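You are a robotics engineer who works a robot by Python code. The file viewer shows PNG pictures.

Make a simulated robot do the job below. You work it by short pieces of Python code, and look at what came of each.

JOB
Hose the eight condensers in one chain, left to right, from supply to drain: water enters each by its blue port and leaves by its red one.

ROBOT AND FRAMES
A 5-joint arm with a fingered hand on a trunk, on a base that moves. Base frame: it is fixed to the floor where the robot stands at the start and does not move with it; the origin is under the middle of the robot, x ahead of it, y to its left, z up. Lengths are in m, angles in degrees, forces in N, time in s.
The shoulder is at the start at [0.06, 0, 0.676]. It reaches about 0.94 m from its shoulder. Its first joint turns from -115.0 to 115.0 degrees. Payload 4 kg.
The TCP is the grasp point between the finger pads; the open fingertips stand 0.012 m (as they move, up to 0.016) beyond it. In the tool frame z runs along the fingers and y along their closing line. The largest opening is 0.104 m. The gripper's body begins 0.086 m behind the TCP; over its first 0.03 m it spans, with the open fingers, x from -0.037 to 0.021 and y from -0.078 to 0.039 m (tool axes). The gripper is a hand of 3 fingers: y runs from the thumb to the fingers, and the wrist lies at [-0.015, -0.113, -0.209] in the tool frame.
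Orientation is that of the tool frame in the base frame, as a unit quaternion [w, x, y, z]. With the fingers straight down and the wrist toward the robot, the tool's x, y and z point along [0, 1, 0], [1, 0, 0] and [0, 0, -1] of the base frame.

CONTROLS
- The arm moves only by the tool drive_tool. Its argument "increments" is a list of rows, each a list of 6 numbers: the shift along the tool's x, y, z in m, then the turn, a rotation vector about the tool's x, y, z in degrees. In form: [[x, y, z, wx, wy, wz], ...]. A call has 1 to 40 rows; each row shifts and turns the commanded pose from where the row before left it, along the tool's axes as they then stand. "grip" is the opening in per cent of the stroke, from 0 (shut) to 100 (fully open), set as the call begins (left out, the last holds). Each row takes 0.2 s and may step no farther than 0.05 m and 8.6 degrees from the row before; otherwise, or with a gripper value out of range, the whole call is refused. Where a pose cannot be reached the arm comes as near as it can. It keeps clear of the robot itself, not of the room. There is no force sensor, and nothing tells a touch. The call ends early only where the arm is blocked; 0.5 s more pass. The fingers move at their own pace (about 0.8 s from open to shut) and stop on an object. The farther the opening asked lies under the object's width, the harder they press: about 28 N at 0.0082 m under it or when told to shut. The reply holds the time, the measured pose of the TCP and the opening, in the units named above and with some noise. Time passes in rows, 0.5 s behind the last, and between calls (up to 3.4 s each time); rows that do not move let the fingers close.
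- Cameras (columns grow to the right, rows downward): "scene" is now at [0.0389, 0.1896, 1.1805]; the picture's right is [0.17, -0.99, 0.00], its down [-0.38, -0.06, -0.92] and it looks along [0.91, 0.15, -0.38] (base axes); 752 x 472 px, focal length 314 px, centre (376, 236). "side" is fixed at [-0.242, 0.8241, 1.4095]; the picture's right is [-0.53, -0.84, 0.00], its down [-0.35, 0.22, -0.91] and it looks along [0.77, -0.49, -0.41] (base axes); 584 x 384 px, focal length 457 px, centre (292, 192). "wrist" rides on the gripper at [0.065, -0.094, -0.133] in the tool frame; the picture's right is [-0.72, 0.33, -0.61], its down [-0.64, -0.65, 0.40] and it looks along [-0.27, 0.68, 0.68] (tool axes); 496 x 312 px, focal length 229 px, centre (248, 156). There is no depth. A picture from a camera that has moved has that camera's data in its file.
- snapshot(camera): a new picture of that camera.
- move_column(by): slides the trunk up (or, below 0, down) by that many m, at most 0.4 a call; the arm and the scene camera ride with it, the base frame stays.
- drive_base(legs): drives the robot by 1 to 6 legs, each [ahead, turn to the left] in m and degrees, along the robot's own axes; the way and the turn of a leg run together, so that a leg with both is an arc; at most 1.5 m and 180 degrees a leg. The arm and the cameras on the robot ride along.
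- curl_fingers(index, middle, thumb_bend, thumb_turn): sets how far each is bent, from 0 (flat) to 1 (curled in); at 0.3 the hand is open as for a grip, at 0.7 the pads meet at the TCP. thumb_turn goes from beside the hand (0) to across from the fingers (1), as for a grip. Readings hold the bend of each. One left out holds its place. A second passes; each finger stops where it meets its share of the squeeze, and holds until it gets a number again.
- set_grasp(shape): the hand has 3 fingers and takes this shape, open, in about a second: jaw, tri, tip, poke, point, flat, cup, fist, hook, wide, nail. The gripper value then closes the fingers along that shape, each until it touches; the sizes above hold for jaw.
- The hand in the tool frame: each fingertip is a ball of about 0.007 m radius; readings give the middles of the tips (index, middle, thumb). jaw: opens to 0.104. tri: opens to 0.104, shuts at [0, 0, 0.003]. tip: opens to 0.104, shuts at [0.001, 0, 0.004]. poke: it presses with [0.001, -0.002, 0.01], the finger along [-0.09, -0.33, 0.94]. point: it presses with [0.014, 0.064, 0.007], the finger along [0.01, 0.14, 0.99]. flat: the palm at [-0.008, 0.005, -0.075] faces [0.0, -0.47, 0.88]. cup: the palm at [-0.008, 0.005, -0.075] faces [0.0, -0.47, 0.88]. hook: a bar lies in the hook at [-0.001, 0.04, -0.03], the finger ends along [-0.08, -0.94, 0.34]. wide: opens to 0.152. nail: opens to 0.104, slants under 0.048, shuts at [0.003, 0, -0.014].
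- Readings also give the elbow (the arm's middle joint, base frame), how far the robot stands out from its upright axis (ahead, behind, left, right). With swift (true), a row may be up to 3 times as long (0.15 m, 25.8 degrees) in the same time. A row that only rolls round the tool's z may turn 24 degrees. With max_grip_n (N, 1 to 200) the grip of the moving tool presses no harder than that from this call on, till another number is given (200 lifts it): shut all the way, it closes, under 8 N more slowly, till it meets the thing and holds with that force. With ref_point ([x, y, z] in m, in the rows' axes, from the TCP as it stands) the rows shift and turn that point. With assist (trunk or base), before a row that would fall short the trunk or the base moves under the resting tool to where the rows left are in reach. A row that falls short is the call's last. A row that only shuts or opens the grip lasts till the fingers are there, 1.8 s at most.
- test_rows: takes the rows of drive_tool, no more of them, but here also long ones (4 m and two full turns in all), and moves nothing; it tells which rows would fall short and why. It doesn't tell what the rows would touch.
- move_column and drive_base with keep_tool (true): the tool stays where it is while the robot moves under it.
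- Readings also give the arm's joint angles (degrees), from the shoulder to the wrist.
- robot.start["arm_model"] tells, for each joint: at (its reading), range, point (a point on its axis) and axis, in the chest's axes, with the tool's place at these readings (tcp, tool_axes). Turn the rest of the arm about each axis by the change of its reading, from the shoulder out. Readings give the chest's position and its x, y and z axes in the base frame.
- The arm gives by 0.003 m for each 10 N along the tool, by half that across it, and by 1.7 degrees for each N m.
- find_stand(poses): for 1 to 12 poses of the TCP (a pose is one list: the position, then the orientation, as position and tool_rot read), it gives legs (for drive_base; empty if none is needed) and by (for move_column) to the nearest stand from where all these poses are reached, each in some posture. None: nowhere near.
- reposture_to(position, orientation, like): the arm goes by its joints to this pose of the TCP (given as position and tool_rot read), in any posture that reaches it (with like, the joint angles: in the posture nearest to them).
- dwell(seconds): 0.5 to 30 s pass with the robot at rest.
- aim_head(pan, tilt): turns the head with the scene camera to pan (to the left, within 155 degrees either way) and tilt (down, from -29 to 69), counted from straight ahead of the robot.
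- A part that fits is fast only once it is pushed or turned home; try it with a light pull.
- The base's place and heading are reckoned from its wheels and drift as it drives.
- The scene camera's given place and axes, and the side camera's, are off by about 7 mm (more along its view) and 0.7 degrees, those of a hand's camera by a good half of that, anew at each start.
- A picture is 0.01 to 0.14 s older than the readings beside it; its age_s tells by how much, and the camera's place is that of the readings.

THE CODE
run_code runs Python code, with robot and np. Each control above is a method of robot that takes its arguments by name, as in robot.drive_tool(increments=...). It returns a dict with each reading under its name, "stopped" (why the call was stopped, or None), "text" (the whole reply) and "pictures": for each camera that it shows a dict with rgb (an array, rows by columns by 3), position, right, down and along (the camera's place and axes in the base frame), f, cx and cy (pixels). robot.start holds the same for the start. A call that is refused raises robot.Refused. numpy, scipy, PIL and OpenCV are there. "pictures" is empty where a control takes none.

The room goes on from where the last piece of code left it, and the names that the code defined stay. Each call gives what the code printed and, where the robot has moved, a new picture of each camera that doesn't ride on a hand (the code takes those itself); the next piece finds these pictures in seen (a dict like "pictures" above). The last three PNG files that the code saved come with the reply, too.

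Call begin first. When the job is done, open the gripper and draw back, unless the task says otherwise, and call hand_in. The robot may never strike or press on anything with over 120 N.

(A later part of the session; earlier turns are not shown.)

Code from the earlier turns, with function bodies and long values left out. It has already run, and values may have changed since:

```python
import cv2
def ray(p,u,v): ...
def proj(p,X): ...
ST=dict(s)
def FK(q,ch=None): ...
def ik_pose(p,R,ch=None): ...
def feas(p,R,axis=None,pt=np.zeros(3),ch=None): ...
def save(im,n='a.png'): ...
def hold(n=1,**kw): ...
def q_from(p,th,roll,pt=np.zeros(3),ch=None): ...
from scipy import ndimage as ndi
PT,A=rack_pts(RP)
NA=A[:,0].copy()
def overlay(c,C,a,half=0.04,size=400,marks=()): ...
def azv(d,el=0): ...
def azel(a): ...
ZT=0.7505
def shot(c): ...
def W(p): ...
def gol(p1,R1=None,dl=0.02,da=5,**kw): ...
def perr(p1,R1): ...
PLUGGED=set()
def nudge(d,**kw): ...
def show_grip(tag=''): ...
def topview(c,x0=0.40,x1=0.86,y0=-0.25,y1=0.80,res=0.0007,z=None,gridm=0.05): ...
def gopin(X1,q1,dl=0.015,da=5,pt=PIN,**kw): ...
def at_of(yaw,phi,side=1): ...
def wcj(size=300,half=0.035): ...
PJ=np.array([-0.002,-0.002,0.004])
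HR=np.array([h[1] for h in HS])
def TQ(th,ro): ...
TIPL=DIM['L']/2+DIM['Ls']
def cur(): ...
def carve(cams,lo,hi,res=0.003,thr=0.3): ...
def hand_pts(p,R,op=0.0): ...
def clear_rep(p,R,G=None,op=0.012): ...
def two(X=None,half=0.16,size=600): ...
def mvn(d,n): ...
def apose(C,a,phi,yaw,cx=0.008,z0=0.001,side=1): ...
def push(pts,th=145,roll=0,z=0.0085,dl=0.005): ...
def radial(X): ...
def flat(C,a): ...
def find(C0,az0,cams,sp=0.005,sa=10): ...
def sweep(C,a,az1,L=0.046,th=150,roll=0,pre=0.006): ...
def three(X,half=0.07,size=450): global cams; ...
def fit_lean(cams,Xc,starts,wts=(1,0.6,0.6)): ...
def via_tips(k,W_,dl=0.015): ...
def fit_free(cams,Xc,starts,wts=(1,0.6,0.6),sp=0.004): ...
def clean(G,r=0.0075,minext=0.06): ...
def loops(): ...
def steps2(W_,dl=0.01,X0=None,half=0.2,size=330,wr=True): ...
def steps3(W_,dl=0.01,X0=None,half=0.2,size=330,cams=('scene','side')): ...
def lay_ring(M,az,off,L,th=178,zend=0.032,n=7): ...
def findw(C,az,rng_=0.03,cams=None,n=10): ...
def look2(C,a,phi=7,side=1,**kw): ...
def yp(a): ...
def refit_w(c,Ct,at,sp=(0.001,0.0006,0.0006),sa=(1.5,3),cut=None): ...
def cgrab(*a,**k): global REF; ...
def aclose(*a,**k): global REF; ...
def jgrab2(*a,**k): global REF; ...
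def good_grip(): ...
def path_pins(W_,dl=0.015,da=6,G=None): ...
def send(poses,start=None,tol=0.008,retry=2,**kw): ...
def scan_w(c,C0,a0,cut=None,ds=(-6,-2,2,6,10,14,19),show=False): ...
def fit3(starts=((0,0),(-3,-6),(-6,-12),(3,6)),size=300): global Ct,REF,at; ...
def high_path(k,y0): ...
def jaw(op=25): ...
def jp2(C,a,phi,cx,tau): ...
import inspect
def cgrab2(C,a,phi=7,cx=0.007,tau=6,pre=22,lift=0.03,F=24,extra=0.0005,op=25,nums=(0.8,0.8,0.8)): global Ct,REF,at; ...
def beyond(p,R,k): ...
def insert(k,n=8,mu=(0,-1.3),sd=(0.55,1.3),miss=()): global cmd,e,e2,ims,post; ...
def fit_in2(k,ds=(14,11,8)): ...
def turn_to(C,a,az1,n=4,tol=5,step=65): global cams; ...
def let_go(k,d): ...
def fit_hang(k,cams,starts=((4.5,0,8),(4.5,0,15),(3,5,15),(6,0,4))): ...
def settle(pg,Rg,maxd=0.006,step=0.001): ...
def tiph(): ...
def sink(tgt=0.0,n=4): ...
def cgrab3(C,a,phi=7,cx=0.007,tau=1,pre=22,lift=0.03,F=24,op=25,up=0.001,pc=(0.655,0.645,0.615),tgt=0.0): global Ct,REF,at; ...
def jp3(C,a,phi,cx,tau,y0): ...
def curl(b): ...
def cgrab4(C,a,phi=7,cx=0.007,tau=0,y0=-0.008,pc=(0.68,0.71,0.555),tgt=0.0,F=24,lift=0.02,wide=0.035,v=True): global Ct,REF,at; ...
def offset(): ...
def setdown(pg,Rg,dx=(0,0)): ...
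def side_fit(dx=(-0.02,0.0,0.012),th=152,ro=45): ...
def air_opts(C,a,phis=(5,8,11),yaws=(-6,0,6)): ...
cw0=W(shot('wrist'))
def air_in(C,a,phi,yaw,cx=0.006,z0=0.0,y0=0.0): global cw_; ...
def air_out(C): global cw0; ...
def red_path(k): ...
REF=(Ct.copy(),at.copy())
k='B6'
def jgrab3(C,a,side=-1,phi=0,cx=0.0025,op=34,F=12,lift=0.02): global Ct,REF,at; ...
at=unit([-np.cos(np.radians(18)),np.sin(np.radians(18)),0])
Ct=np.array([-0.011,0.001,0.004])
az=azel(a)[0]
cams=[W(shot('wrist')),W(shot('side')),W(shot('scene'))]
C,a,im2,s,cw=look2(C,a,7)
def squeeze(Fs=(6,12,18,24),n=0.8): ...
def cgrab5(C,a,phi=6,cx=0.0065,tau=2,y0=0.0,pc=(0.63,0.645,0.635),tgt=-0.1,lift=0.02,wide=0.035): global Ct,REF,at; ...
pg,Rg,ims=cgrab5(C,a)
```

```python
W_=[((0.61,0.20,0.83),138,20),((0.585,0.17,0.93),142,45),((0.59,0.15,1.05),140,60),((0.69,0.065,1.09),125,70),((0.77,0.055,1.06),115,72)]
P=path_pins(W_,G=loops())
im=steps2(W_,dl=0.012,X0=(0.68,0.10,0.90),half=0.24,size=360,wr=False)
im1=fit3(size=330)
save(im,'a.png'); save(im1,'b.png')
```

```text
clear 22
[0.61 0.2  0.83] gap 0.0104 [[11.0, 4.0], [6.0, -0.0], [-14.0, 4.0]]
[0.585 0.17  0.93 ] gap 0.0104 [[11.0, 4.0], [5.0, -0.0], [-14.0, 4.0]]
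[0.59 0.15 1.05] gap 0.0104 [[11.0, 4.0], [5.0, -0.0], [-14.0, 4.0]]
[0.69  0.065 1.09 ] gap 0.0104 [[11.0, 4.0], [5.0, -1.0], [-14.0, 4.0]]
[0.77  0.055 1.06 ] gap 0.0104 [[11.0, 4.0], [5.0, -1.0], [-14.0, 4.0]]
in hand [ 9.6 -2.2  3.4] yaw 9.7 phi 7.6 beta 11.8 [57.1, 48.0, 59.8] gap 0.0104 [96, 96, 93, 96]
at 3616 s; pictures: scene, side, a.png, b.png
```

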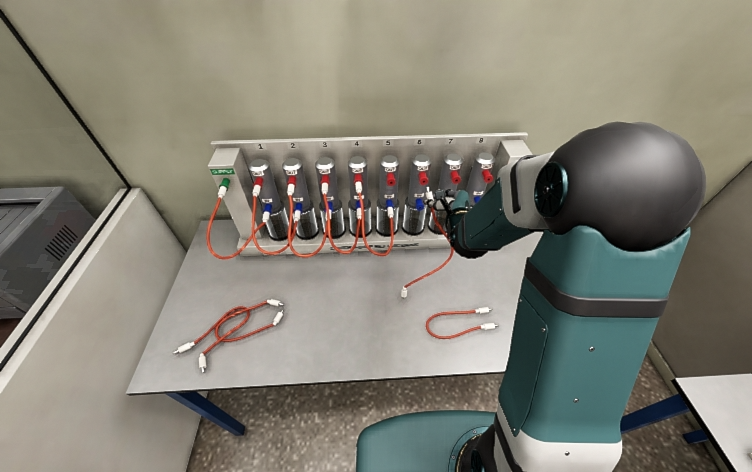

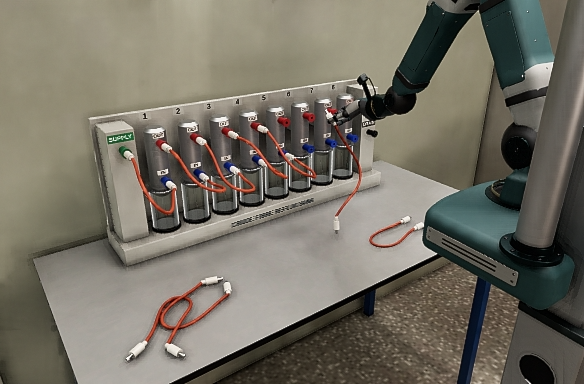

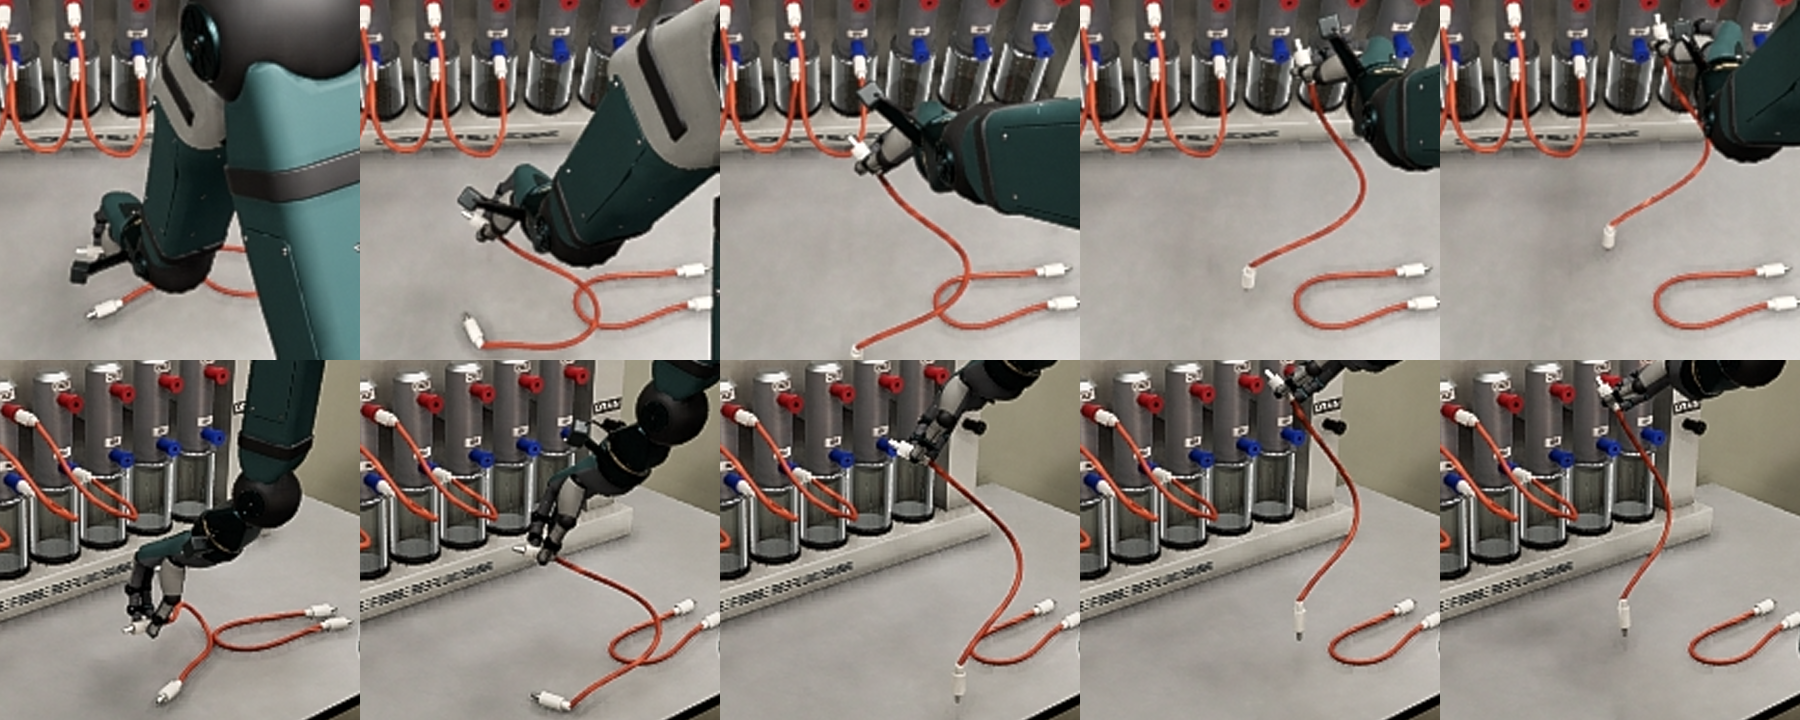

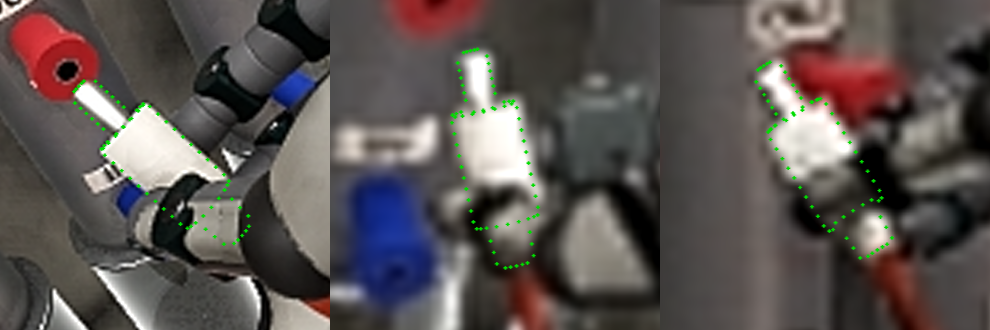

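```python
ii=[]
for w in [[(0.03,0.025,0.07)],[(0.018,0.025,0.04)],[(0.016,0.012,0.012),(0.013,0,0)]]:
    via_tips(k,w); show_grip(); X1=np.array([0.74,0.08,0.86]); ii.append(np.vstack([overlay(W(shot(n)),X1,None,0.18,360) for n in ('scene','side')]))
save(np.hstack(ii),'b.png')
done,im=insert(k,n=6,mu=(-0.1,0.0),sd=(0.7,1.2))
save(im)
```

```text
gap 0.0104 [[6.8, 11.4, 4.1], [-13.2, 4.0, -1.4], [4.0, -13.8, 4.0]] [0.68, 0.72, 0.67, 1.0]
 gap 0.0104 [[6.8, 11.4, 4.1], [-13.2, 4.0, -1.4], [4.0, -13.8, 4.0]] [0.67, 0.72, 0.67, 1.0]
 gap 0.0104 [[6.8, 11.4, 4.1], [-13.2, 4.0, -1.4], [4.0, -13.8, 4.0]] [0.67, 0.72, 0.67, 1.0]
peck (np.float64(-0.2), np.float64(0.0)) from [-2.3 -0.2 -0.1] rigid [-0.3 -0.2  0.1] seen [-0.8 -0.2 -0.2] [ 0.4 -1.1] 35.2 0.0104
peck (np.float64(0.0), np.float64(-1.0)) from [-3.3  0.9 -2. ] rigid [ 1.6  1.3 -1.9] seen [ 1.5  2.  -1.9] [ 0.3 -0.7] 33.3 0.0104
entered True
start rigid [ 1.6  1.3 -1.8] seen [ 1.6  1.9 -1.8] [ 0.4 -0.6] 33.1 0.0104
cmd 4.3 rigid [ 3.2  1.1 -2.5] seen [ 2.8  0.8 -1.8] [-0.7  0.4] 36.3 0.0103
cmd 6.8 rigid [ 5.8  1.1 -0.2] seen [5.8 0.9 0.4] [-0.8  0.4] 28.5 0.0104
cmd 9.3 rigid [ 6.9  1.  -0.8] seen [ 6.4  1.1 -0.7] [-0.3 -0.7] 28.0 0.0104
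cmd 11.3 rigid [ 8.3  0.7 -0.6] seen [ 7.4  0.7 -0.1] [-0.7 -0.3] 30.1 0.0105
cmd 13.3 rigid [ 9.3  0.4 -0.7] seen [ 8.   0.5 -0.6] [-0.1 -1.2] 26.6 0.0105
cmd 15.3 rigid [10.6  0.1 -0.8] seen [10.4  0.5  0. ] [-0.2  0.2] 14.9 0.0106
cmd 17.3 rigid [11.9  0.1 -0.9] seen [11.7  0.5 -0. ] [-0.3  0.3] 14.7 0.0106
cmd 19.3 rigid [15.4  0.2 -0.6] seen [15.4  1.1 -0.6] [ 0.4 -1.2] 10.5 0.0107
cmd 21.3 rigid [16.3 -0.3 -0.5] seen [15.8 -0.1  0.4] [-0.2  0.2] 9.4 0.0111
cmd 23.3 rigid [16.8 -0.2 -0.4] seen [16.6 -0.2  0.4] [-0.1  0. ] 21.2 0.0112
relaxed rigid [16.  -0.1  0.1] seen [15.9  0.1  0.7] [-0.3  0.3] 10.3 0.0111
pull rigid [15.5 -0.1  0.3] seen [15.6  0.3  1.1] [-0.3  0.5] 10.2 0.011
B6 tip [14.   0.1  1.4] ang [0. 3.] [44.1]
seat 13.991123212409933
at 3645 s; pictures: scene, side, b.png, a.png
```

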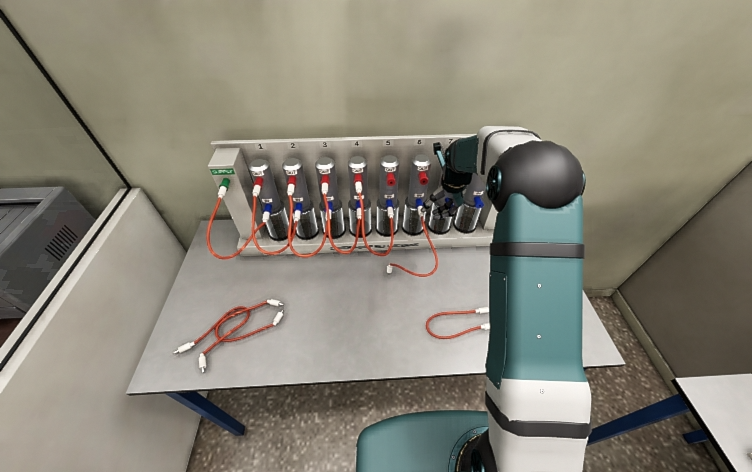

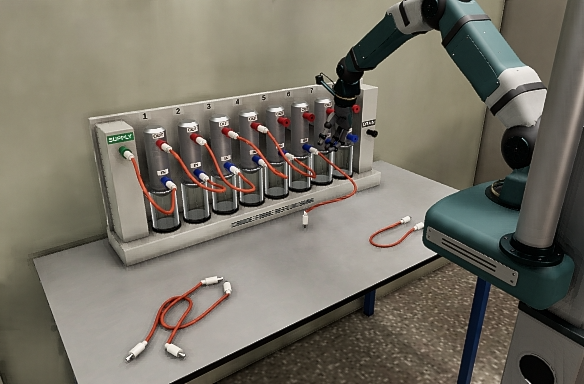

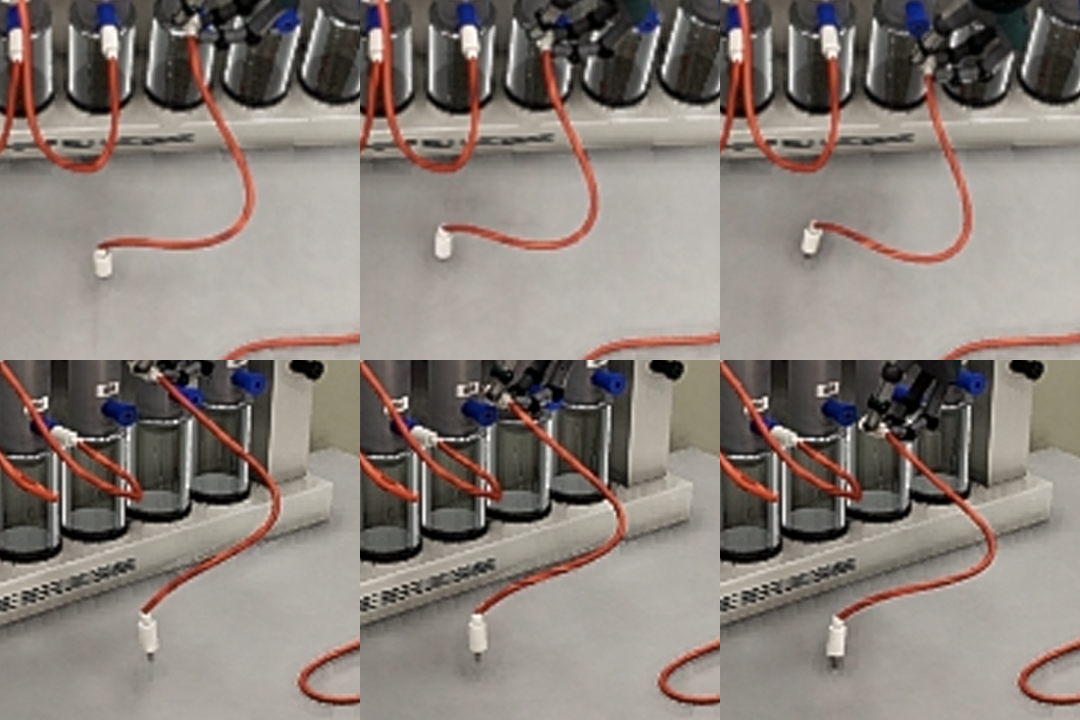

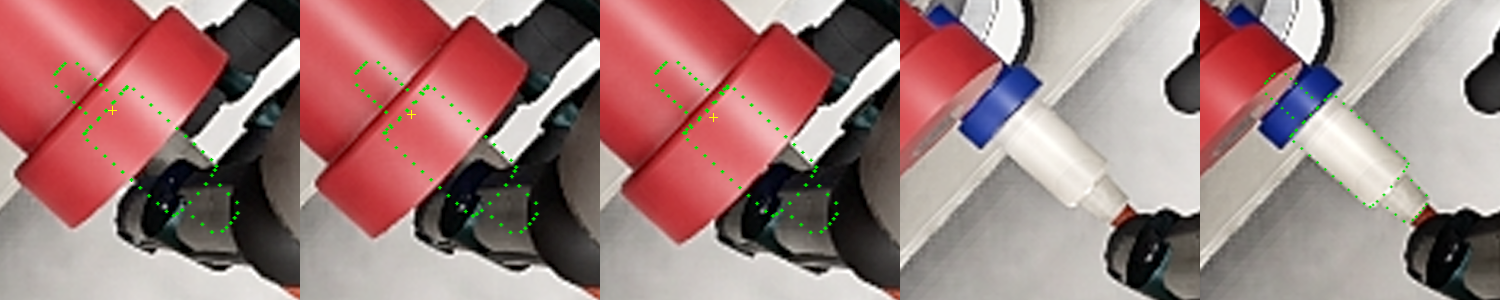

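```python
k='R5'; print(PLUGGED)
mvn([-20,-10,45],4)
gopin([0.68,-0.02,1.05],TQ(150,45),pt=PJ,dl=0.025,da=7)
gopin([0.58,0.02,1.0],TQ(145,15),pt=PJ,dl=0.025,da=7)
gopin([0.575,0.14,0.90],TQ(138,-10),pt=PJ,dl=0.025,da=7)
gopin([0.64,0.19,0.825],TQ(120,-45),pt=PJ,dl=0.02,da=7); hold(1)
im=three(np.array([0.765,0.16,0.78]),0.07,400)
C,a,s=fit_lean(cams,np.array([0.765,0.16,0.779]),[(180,-80),(90,-80),(-60,-80)])
save(np.vstack([im,np.hstack([overlay(c,C,a,0.07,400) for c in cams])]))
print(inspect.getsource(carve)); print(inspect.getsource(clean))
```

```text
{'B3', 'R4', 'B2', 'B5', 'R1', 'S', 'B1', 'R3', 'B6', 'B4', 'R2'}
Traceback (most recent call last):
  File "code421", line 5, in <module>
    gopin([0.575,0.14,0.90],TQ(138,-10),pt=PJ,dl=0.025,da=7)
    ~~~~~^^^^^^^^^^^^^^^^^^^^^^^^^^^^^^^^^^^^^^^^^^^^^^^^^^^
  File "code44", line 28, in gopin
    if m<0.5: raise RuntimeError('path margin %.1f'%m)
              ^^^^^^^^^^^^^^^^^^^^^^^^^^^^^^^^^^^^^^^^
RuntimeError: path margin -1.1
at 3650 s; pictures: scene, side
```

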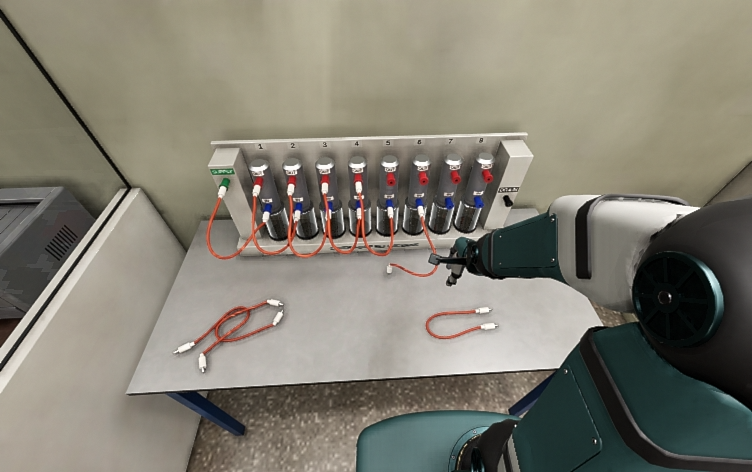

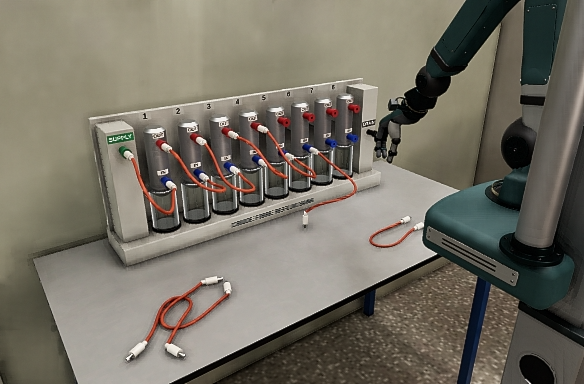

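```python
from scipy.sparse import lil_matrix, coo_matrix
from scipy.sparse.csgraph import dijkstra
def redmap(c,u=3):
    im=cv2.resize(c['rgb'],None,fx=u,fy=u,interpolation=cv2.INTER_CUBIC).astype(np.float32)
    return np.clip((im[...,0]-0.5*(im[...,1]+im[...,2]))/(im[...,0]+25),0,1)
def path2d(c,X0,X1,u=3):
    r=redmap(c,u); a_,b_=(proj(c,X0)*u).astype(int),(proj(c,X1)*u).astype(int)
    lo=np.maximum(np.minimum(a_,b_)-70*u,0); hi=np.maximum(a_,b_)+70*u; r=r[lo[1]:hi[1],lo[0]:hi[0]]; H,Wd=r.shape
    cost=1/(0.004+r**3); idx=np.arange(H*Wd).reshape(H,Wd); I=[];J_=[];Vv=[]
    for dy,dx in ((0,1),(1,0),(1,1),(1,-1)):
        s0=(slice(0,H-dy),slice(max(0,-dx),Wd-max(0,dx))); s1=(slice(dy,H),slice(max(0,dx),Wd+min(0,dx)))
        I.append(idx[s0].ravel()); J_.append(idx[s1].ravel()); Vv.append(((cost[s0]+cost[s1])*np.hypot(dx,dy)).ravel())
    Gm=coo_matrix((np.concatenate(Vv),(np.concatenate(I),np.concatenate(J_))),shape=(H*Wd,H*Wd)).tocsr()
    s,t=idx[a_[1]-lo[1],a_[0]-lo[0]],idx[b_[1]-lo[1],b_[0]-lo[0]]; _,pr=dijkstra(Gm,False,s,return_predecessors=True); P_=[t]
    while P_[-1]!=s: P_.append(pr[P_[-1]])
    P_=np.array(P_[::-1]); uv=(np.c_[P_%Wd,P_//Wd]+lo+0.5)/u; return ndi.gaussian_filter1d(uv,4,axis=0,mode='nearest')
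def trace(c1,c2,X0,X1,n=40):
    uv=path2d(c1,X0,X1); uv=uv[np.linspace(0,len(uv)-1,n).astype(int)]; r2=redmap(c2); zs=np.arange(0.752,1.08,0.002)
    P_=np.array([[o+d*(z-o[2])/d[2] for z in zs] for o,d in (ray(c1,*q) for q in uv)]); q2=proj(c2,P_)*3-0.5
    un=-ndi.map_coordinates(r2,[q2[...,1],q2[...,0]],order=1); un[0]+=np.linalg.norm(P_[0]-X0,axis=1)*100; un[-1]+=np.linalg.norm(P_[-1]-X1,axis=1)*100
    D_=un[0]; B_=[]
    for i in range(1,n):
        T_=D_[:,None]+(np.linalg.norm(P_[i-1][:,None]-P_[i][None],axis=-1)/0.03)**2*0.5; B_.append(T_.argmin(0)); D_=T_.min(0)+un[i]
    j=[D_.argmin()]
    for b in B_[::-1]: j.append(b[j[-1]])
    return ndi.gaussian_filter1d(P_[np.arange(n),j[::-1]],0.8,axis=0,mode='nearest')
sc=W(shot('scene')); sd=W(shot('side'))
C,a,s=fit_lean([sc,sd],np.array([0.765,0.16,0.779]),[(180,-80),(90,-80),(-60,-80)],wts=(1,1))
HZ=trace(sc,sd,PT['B6']-NA*0.04,C-a*0.026); print(HZ[::3].round(3), np.linalg.norm(np.diff(HZ,axis=0),axis=1).sum())
save(np.hstack([overlay(c,np.array([0.75,0.1,0.86]),None,0.15,500,marks=HZ) for c in (sc,sd)]+[np.vstack([overlay(c,C,a,0.04,250) for c in (sc,sd)])]))
```

```text
[0.7603 0.1533 0.7785] [118.4 -72.2] [19.9, 29.4]
[0.7618 0.1528 0.779 ] [106.2 -79.4] [23.0, 24.2]
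[0.7624 0.1522 0.7784] [-44.3 -77.5] [32.8, 13.0]
[[0.823 0.057 0.947]
 [0.805 0.056 0.94 ]
 [0.784 0.05  0.93 ]
 [0.765 0.04  0.919]
 [0.746 0.032 0.908]
 [0.729 0.023 0.895]
 [0.705 0.023 0.891]
 [0.687 0.028 0.88 ]
 [0.679 0.045 0.864]
 [0.682 0.066 0.859]
 [0.69  0.086 0.853]
 [0.709 0.106 0.843]
 [0.736 0.126 0.826]
 [0.76  0.143 0.806]] 0.3342772074526316
at 3650 s; pictures: a.png
```

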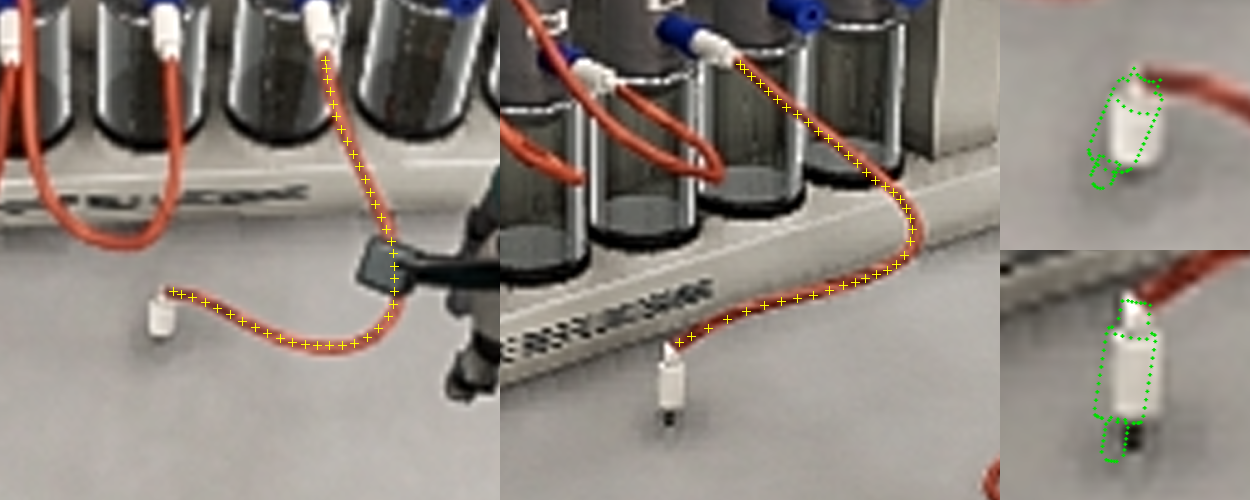

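```python
GA=np.vstack([loops(),HZ])
W_=[((0.57,0.08,0.99),160,10),((0.585,0.17,0.90),150,-15),((0.62,0.20,0.84),132,-40),((0.68,0.20,0.82),120,-55)]
send(path_pins(W_,dl=0.025,da=7,G=GA)); hold(1)
im=three(np.array([0.765,0.15,0.78]),0.07,400)
C,a,s=fit_free(cams,np.array([0.767,0.15,0.78]),[(180,-87),(90,-85),(-60,-85)],sp=0.003); print('tip',((C+a*TIPL)[2]-ZT)*1000)
save(np.vstack([im,np.hstack([overlay(c,C,a,0.07,400) for c in cams])]))
for th in (110,120):
    q,x=q_from(C,th,-90,np.array([0.004,-0.002,-0.011])); p,R=FK(q); print(th,q.round(0),clear_rep(p,R,HZ[:-6]),clear_rep(p,R,loops()))
```

```text
clear 23
[0.7648 0.1482 0.7777] [133.5 -86.6] [62.3, 6.9, -1.5]
[0.7649 0.1482 0.7777] [134.  -86.5] [62.4, 6.8, -1.5]
[0.7649 0.1482 0.7777] [132.1 -86.6] [62.2, 6.8, -1.5]
tip -0.7853367810726208
110 [-15.  69. 110. -69. -90.] table 3 rack 60 hose 39 table 3 rack 60 hose 83
120 [-15.  64. 111. -55. -90.] table 5 rack 60 hose 32 table 5 rack 60 hose 53
at 3654 s; pictures: scene, side, a.png
```

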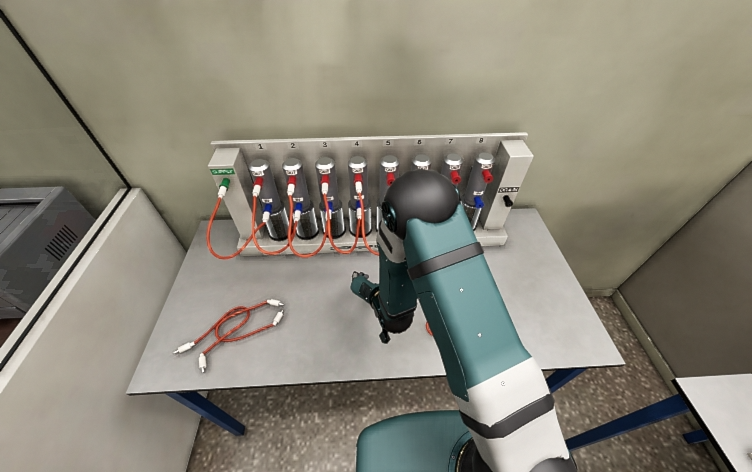

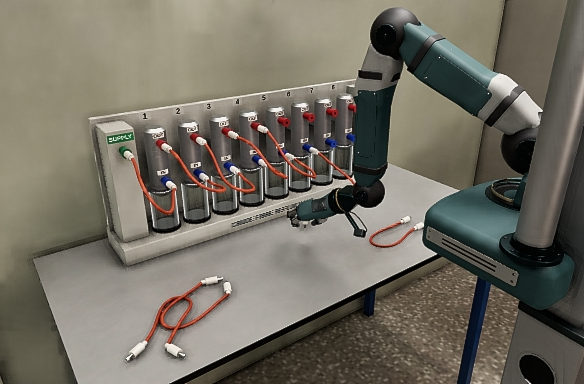

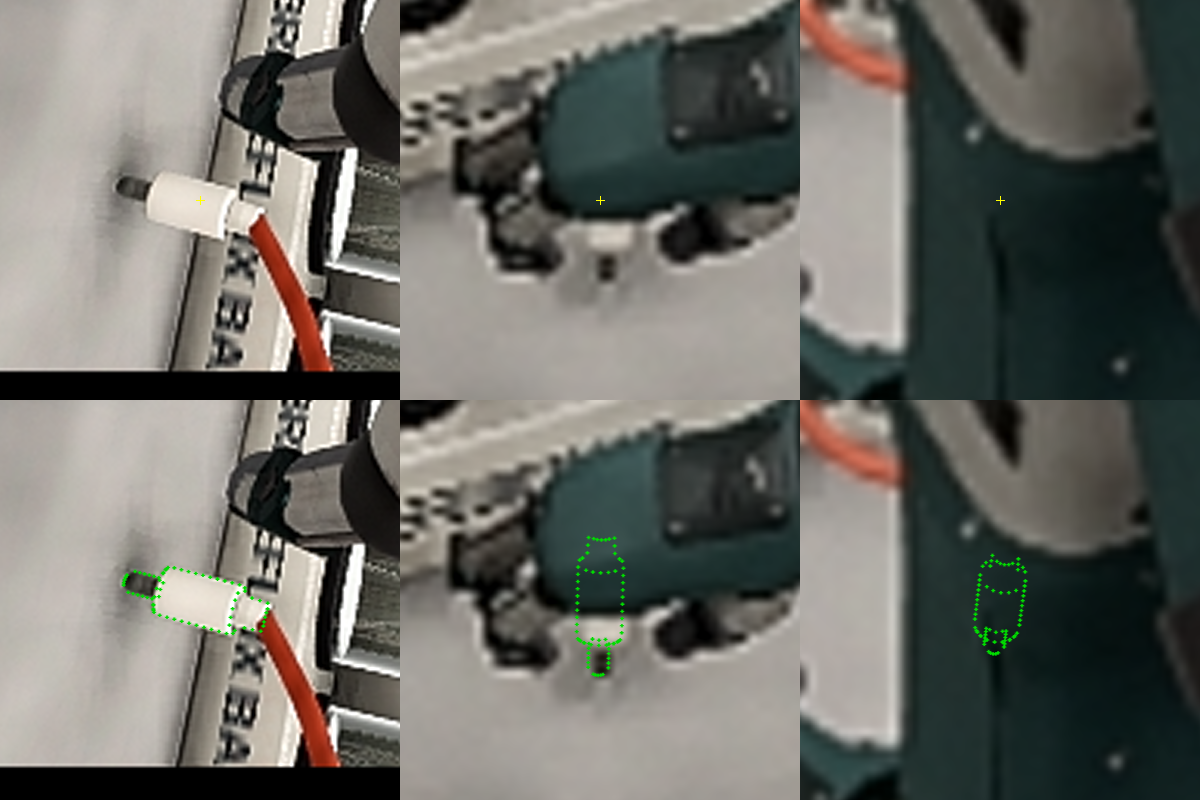

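```python
def lean_pull(C,a,pull=0.028,back=0.016):
    q,x=q_from(C,120,-80,np.array([0.005,-0.002,-0.011])); pg,Rg=FK(q); print(q.round(0),clear_rep(pg,Rg,loops()))
    assert (hand_pts(pg,Rg,0.012)[:,2]-HR).min()-ZT>0.005
    hold(1,grip=36,max_grip_n=5)
    pp,Rp=feas(pg-Rg[:,2]*0.04+[0,0,0.003],Rg); gopin(pp+Rp@PJ,ik_pose(pp,Rp)[0],pt=PJ,dl=0.012,da=6)
    gol(pg,Rg,dl=0.008); ims=[wcj(300,0.05)]
    curl((0.69,0.69,0.69)); ims.append(wcj(300,0.05))
    X=pg+Rg@PJ; u=azv(radial(C))
    gopin(X-u*pull,q,pt=PJ,dl=0.006); ims.append(wcj(300,0.05))
    gopin(X-u*(pull-back),q,pt=PJ,dl=0.004); ims.append(wcj(300,0.05))
    return np.hstack(ims)
def relook(C):
    global cw0
    im=air_out(C)
    C1,a1,s=fit_lean([cw0,cams[0],cams[1]],np.array([C[0],C[1],0.778]),[(180,-75),(130,-78),(-130,-80)],wts=(1,1,0.5))
    return C1,a1,np.hstack([overlay(c,C1,a1,0.05,300) for c in (cw0,cams[0],cams[1],cams[2])])
i0=lean_pull(C,a)
C,a,i1=relook(C-azv(radial(C))*0.006)
save(np.vstack([i0,i1])); air_opts(C,a,phis=(4,8),yaws=(0,8))
```

```text
[-15.  63. 111. -54. -80.] table 7 rack 58 hose 47
[0.7516 0.1488 0.7783] [-170.2  -76.4] [52.3, 48.8, 18.1]
[0.7538 0.1489 0.7773] [-173.2  -74.2] [38.6, 43.4, 13.0]
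[0.7517 0.1488 0.7782] [-167.8  -76.5] [52.2, 48.8, 17.7]
4 0 [-16.  70. 114. -77. -86.] th 107 m 33 hand 17 cam -1 table -1 rack 85 hose 96
4 8 [-16.  67. 115. -71. -92.] th 112 m 32 hand 15 cam 15 table 14 rack 86 hose 87
8 0 [-16.  67. 115. -73. -83.] th 110 m 32 hand 17 cam 10 table 10 rack 84 hose 86
8 8 [-16.  65. 116. -66. -90.] th 115 m 31 hand 15 cam 25 table 14 rack 85 hose 77
at 3670 s; pictures: scene, side, a.png
```

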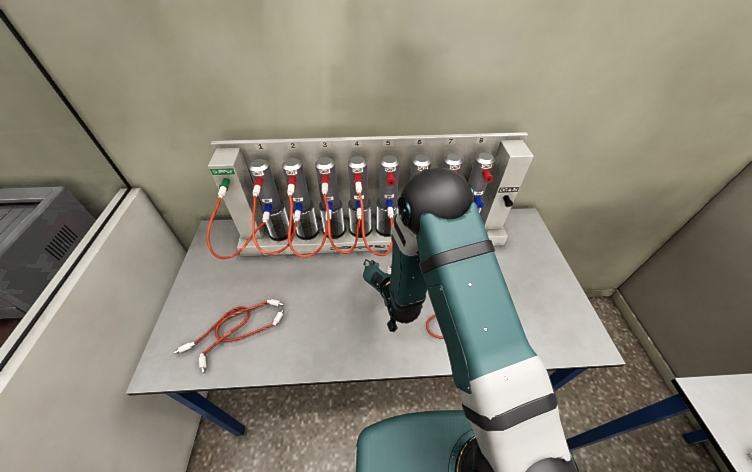

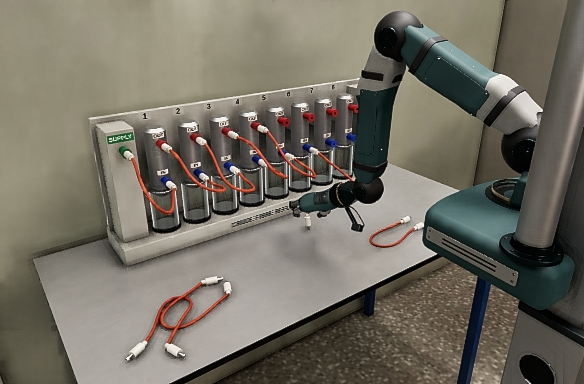

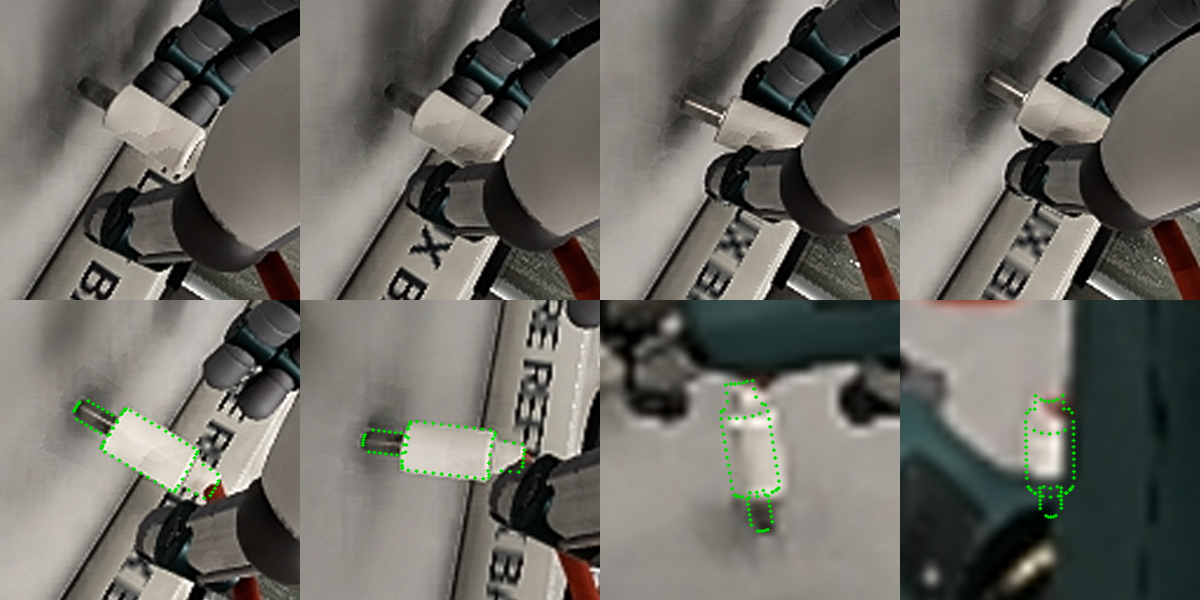

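```python
def air_grab(C,a,phi=6,yaw=5,cx=0.006,zc=0.0027):
    global Ct,at,REF
    Cc,ac,ims=air_in(C,a,phi,yaw,cx,zc-cx*np.sin(np.radians(phi)))
    p,R=cur(); Cp=R.T@(C-p); d=(0.6*Cc+0.4*Cp)-np.array([cx,0.0,zc]); print('shift',(d*1000).round(1))
    if np.abs(d).max()>0.0005: nudge(R@d); hold(1)
    hold(1,max_grip_n=6); curl((0.622,0.648,0.628)); ims=[ims[-1][:300,350:650],wcj()]
    squeeze(n=0.78); ims.append(wcj())
    T=np.array(ST['fingertips']); Ct=np.array([cx+0.001,(T[0,1]+T[2,1])/2,0.0025]); at=at_of(yaw-2,phi-2); REF=None
    return ims
ims=air_grab(C,a)
if ST['finger_gap']>0.007:
    X=cur()[0]; gol(X+[-0.008,0.0,0.02],dl=0.007)
    W_=[((0.69,0.13,0.825),125,-40),((0.65,0.09,0.85),140,5)]+red_path(k)
    send(path_pins(W_,dl=0.012,da=5,G=loops())); show_grip('top')
    save(fit3(starts=((0,0),(-4,-8),(3,-4),(4,4),(-4,0)),size=400),'b.png'); print('offset %.1f'%offset())
save(np.hstack(ims))
```

```text
[-16.  67. 115. -71. -89.] table 14 rack 85
check d [-1.2  0.1  0.4] [-167.6  -80.1] score 38 -> 46 of 52
check d [0.8 0.4 0.5] [-170.7  -81.5] score 35 -> 41 of 54
check d [ 0.  -0.5  0.4] [-168.3  -75.9] score 29 -> 43 of 49
in tool [ 5.5 -0.   2.6] [4.3 6.1] prior [5.8 0.5 2.5]
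shift [-0.4  0.2 -0.1]
F6 gap 0.0002 [[6.8, 9.5, 1.7], [-11.8, 6.8, -0.8], [1.2, -4.6, 0.0]] [0.7, 0.71, 0.77, 1.0]
at 3679 s; pictures: scene, side, a.png
```

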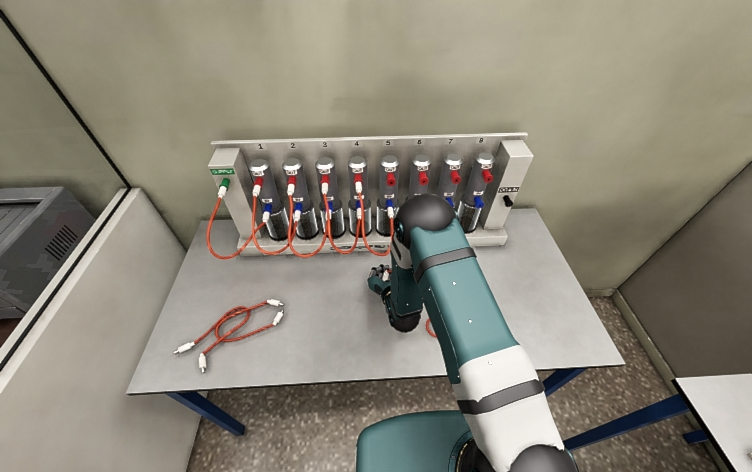

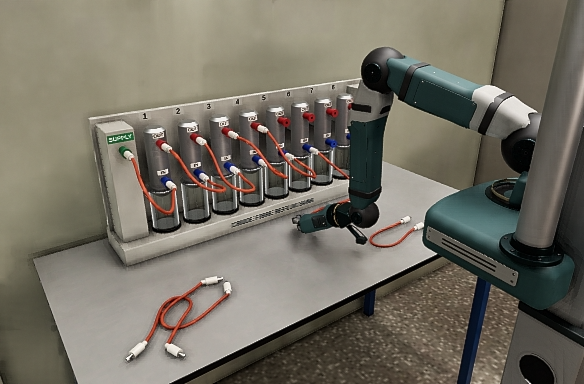

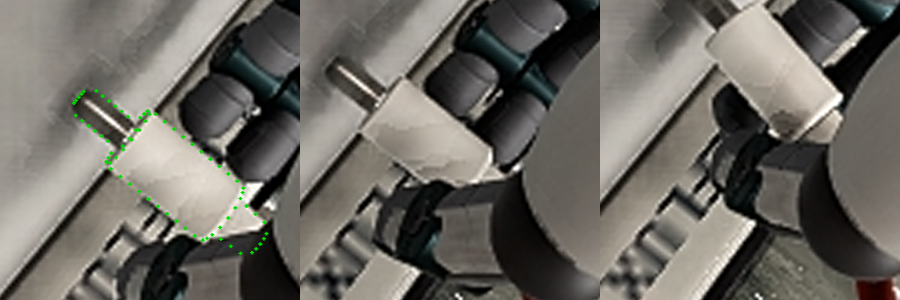

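```python
def air_grab(C,a,phi=6,yaw=3,cx=0.006,zc=0.0033):
    global Ct,at,REF
    Cc,ac,ims=air_in(C,a,phi,yaw,cx,zc-cx*np.sin(np.radians(phi)))
    p,R=cur(); Cp=R.T@(C-p); d=(0.6*Cc+0.4*Cp)-np.array([cx,0.0,zc]); print('shift',(d*1000).round(1))
    if np.abs(d).max()>0.0005: nudge(R@d); hold(1)
    db=(3.3+17*np.tan(np.radians(yaw)))/130
    hold(1,max_grip_n=6); curl((0.625,0.625+db,0.625)); show_grip('near'); ims=[ims[-1][:300,350:650],wcj()]
    curl((0.645,0.645+db,0.645)); show_grip('touch'); ims.append(wcj())
    squeeze(n=0.78); ims.append(wcj())
    T=np.array(ST['fingertips']); Ct=np.array([cx+0.001,(T[0,1]+T[2,1])/2,0.003]); at=at_of(yaw-2,phi-2); REF=None
    return ims
C,a,i1=relook(C); air_opts(C,a,phis=(4,8),yaws=(0,6))
save(i1)
```

```text
[0.752  0.152  0.7784] [157.5 -82.6] [56.9, 53.9, 42.4]
[0.752  0.152  0.7784] [156.8 -82.8] [56.8, 53.8, 42.4]
[0.752  0.152  0.7784] [156.6 -82.9] [56.8, 53.9, 42.4]
4 0 [-16.  74. 112. -87. -83.] th 99 m 28 hand 20 cam -25 table -25 rack 86 hose 115
4 6 [-16.  73. 113. -83. -88.] th 103 m 32 hand 18 cam -14 table -14 rack 86 hose 108
8 0 [-16.  72. 113. -83. -80.] th 102 m 32 hand 20 cam -14 table -14 rack 85 hose 105
8 6 [-16.  70. 114. -78. -85.] th 106 m 33 hand 18 cam -4 table -4 rack 85 hose 98
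at 3687 s; pictures: scene, side, a.png
```

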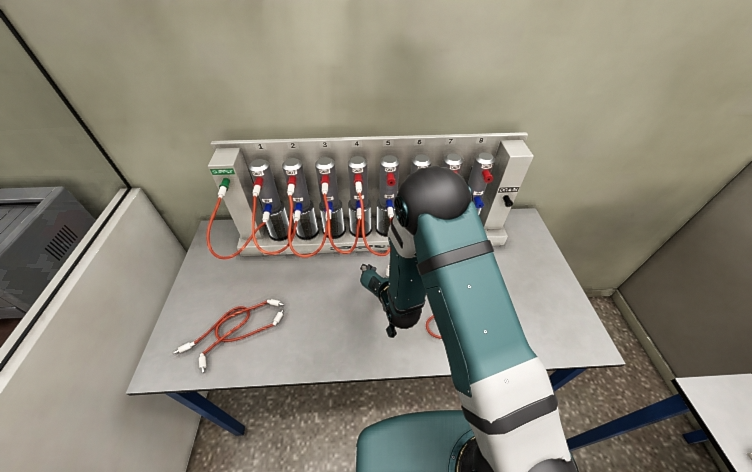

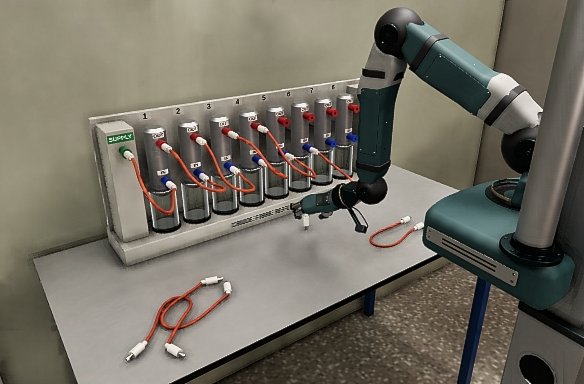

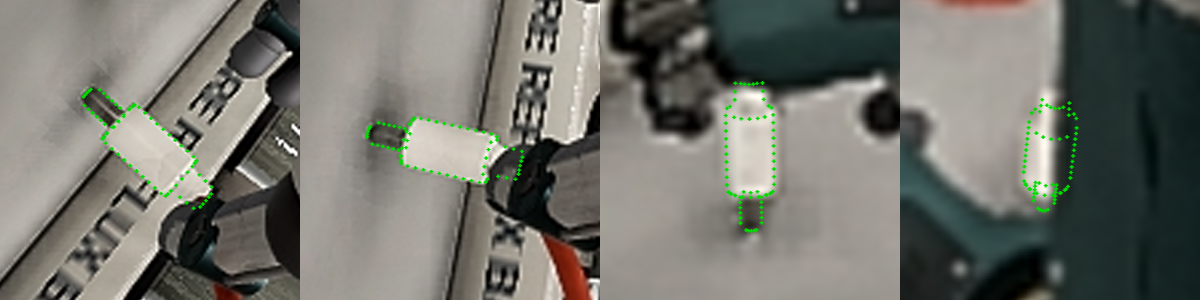

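```python
def best_air(C,a):
    out=[]
    for phi in (3,5,7,9):
        for yaw in (-2,1,4,7):
            try: pg,Rg,qg,m=apose(C,a,phi,yaw,0.006,0.0025)
            except Exception: continue
            if (hand_pts(pg,Rg,0.01)[:,2]-HR).min()-ZT>0.0095 and m>3: out.append((abs(yaw)+abs(phi-4)*0.9,phi,yaw))
    return min(out)[1:] if out else None
def pick_standing(C,a,n=4):
    rows=[]
    for t in range(n):
        o=best_air(C,a); print('== step',t,C.round(4),azel(a),o)
        if o is None: lean_pull(C,a); C=C-azv(radial(C))*0.006
        else:
            rows.append(np.hstack(air_grab(C,a,*o)))
            if ST['finger_gap']>0.007: return True,C,a,np.vstack(rows)
        C,a,i1=relook(C); rows.append(i1)
    return False,C,a,np.vstack(rows)
ok,C,a,im=pick_standing(C,a); print(ok); save(im)
```

```text
== step 0 [0.752  0.152  0.7784] [157.5 -82.6] None
[-15.  63. 113. -56. -80.] table 8 rack 70 hose 54
[0.7541 0.1488 0.7791] [170.  -82.2] [51.5, 47.2, 26.1]
[0.752  0.1488 0.7797] [172.1 -82.4] [42.2, 44.5, 26.5]
[0.7548 0.1489 0.779 ] [168.1 -83. ] [53.1, 47.8, 25.6]
== step 1 [0.7548 0.1489 0.779 ] [168.1 -83. ] None
[-15.  63. 112. -55. -80.] table 8 rack 68 hose 52
[0.7538 0.148  0.7788] [176.9 -82.1] [53.3, 57.0, 36.5]
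[0.7538 0.148  0.7788] [176.5 -82.2] [53.2, 56.9, 36.4]
[0.7538 0.148  0.7788] [177.  -82.2] [53.4, 56.8, 36.6]
== step 2 [0.7538 0.148  0.7788] [176.9 -82.1] None
[-15.  63. 113. -56. -80.] table 8 rack 69 hose 53
[0.7413 0.1483 0.7784] [-167.2  -81.1] [51.8, 54.3, 37.3]
[0.7422 0.1484 0.7781] [-167.8  -80.9] [51.0, 53.8, 36.1]
[0.7417 0.1484 0.7783] [-166.8  -80.9] [51.4, 54.2, 37.0]
== step 3 [0.7413 0.1483 0.7784] [-167.2  -81.1] (9, 7)
[-16.  68. 117. -74. -90.] table 11 rack 96
check d [ 0.4 -0.   0.8] [-172.9  -84.5] score 47 -> 51 of 53
check d [-0.6  0.7  1.1] [-171.2  -82.5] score 18 -> 47 of 54
check d [ 0.4 -0.1  0.6] [-179.6  -83.5] score 36 -> 41 of 49
in tool [4.7 0.9 3.4] [ 9.7 10.4] prior [5.4 1.  3.1]
shift [-1.  1. -0.]
row 1 fell short, resuming
near gap 0.0219 [[5.9, 17.7, 3.6], [-11.3, 15.2, 4.4], [-0.1, -18.7, 2.9]] [0.62, 0.64, 0.62, 1.0]
touch gap 0.0167 [[6.3, 14.6, 4.4], [-12.3, 8.9, 3.4], [0.0, -15.7, 3.2]] [0.64, 0.69, 0.63, 1.0]
F24 gap 0.0101 [[6.0, 8.9, 2.4], [-8.2, 5.8, 1.9], [0.6, -15.7, 4.7]] [0.7, 0.71, 0.69, 1.0]
True
at 3755 s; pictures: scene, side, a.png
```

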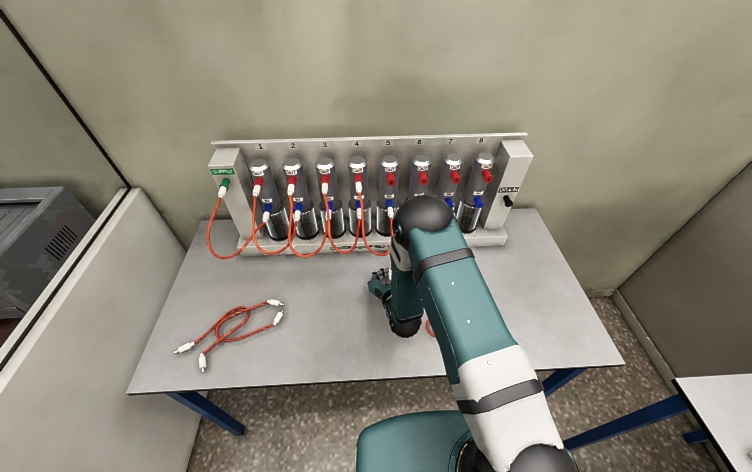

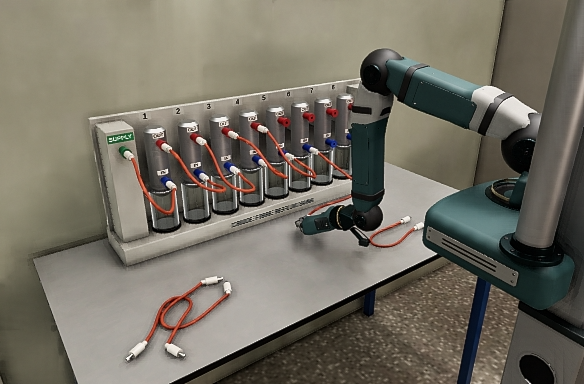

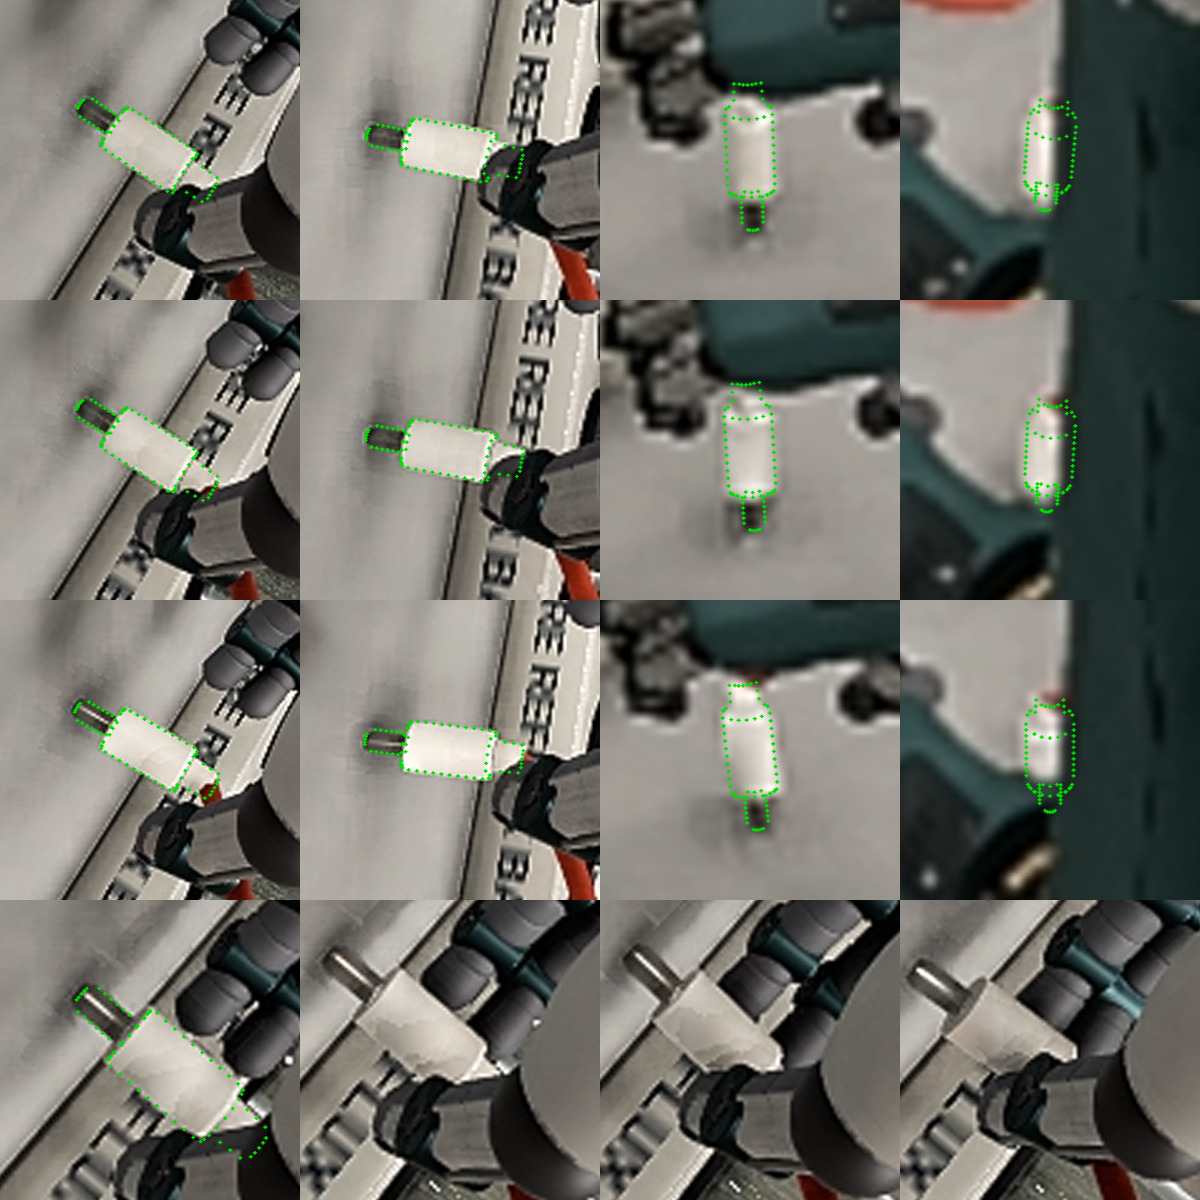

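```python
def to_red(k):
    X=cur()[0]; gol(X+[-0.008,0.0,0.02],dl=0.007); y=PT[k][1]; dx=PT[k][0]-PT['R3'][0]
    W_=[((0.68+dx,y-0.025,0.825),125,-40),((0.645+dx,y-0.06,0.85),142,5)]+red_path(k)
    send(path_pins(W_,dl=0.012,da=5,G=loops())); show_grip('top')
    im=fit3(starts=((0,0),(-6,-8),(-3,-14),(3,-4),(4,4),(-6,0)),size=400); print('offset %.1f'%offset()); return im
save(to_red(k))
```

```text
clear 13
top gap 0.0101 [[6.0, 8.9, 2.4], [-8.2, 5.8, 1.9], [1.3, -15.6, 4.2]] [0.7, 0.71, 0.68, 1.0]
in hand [ 9.7 -4.5  2. ] yaw 0.6 phi 0.2 beta 0.5 [31.3, 42.4, 51.2] gap 0.0101 [65, 73, 74, 62, 65, 73]
offset -1.4
at 3766 s; pictures: scene, side, a.png
```

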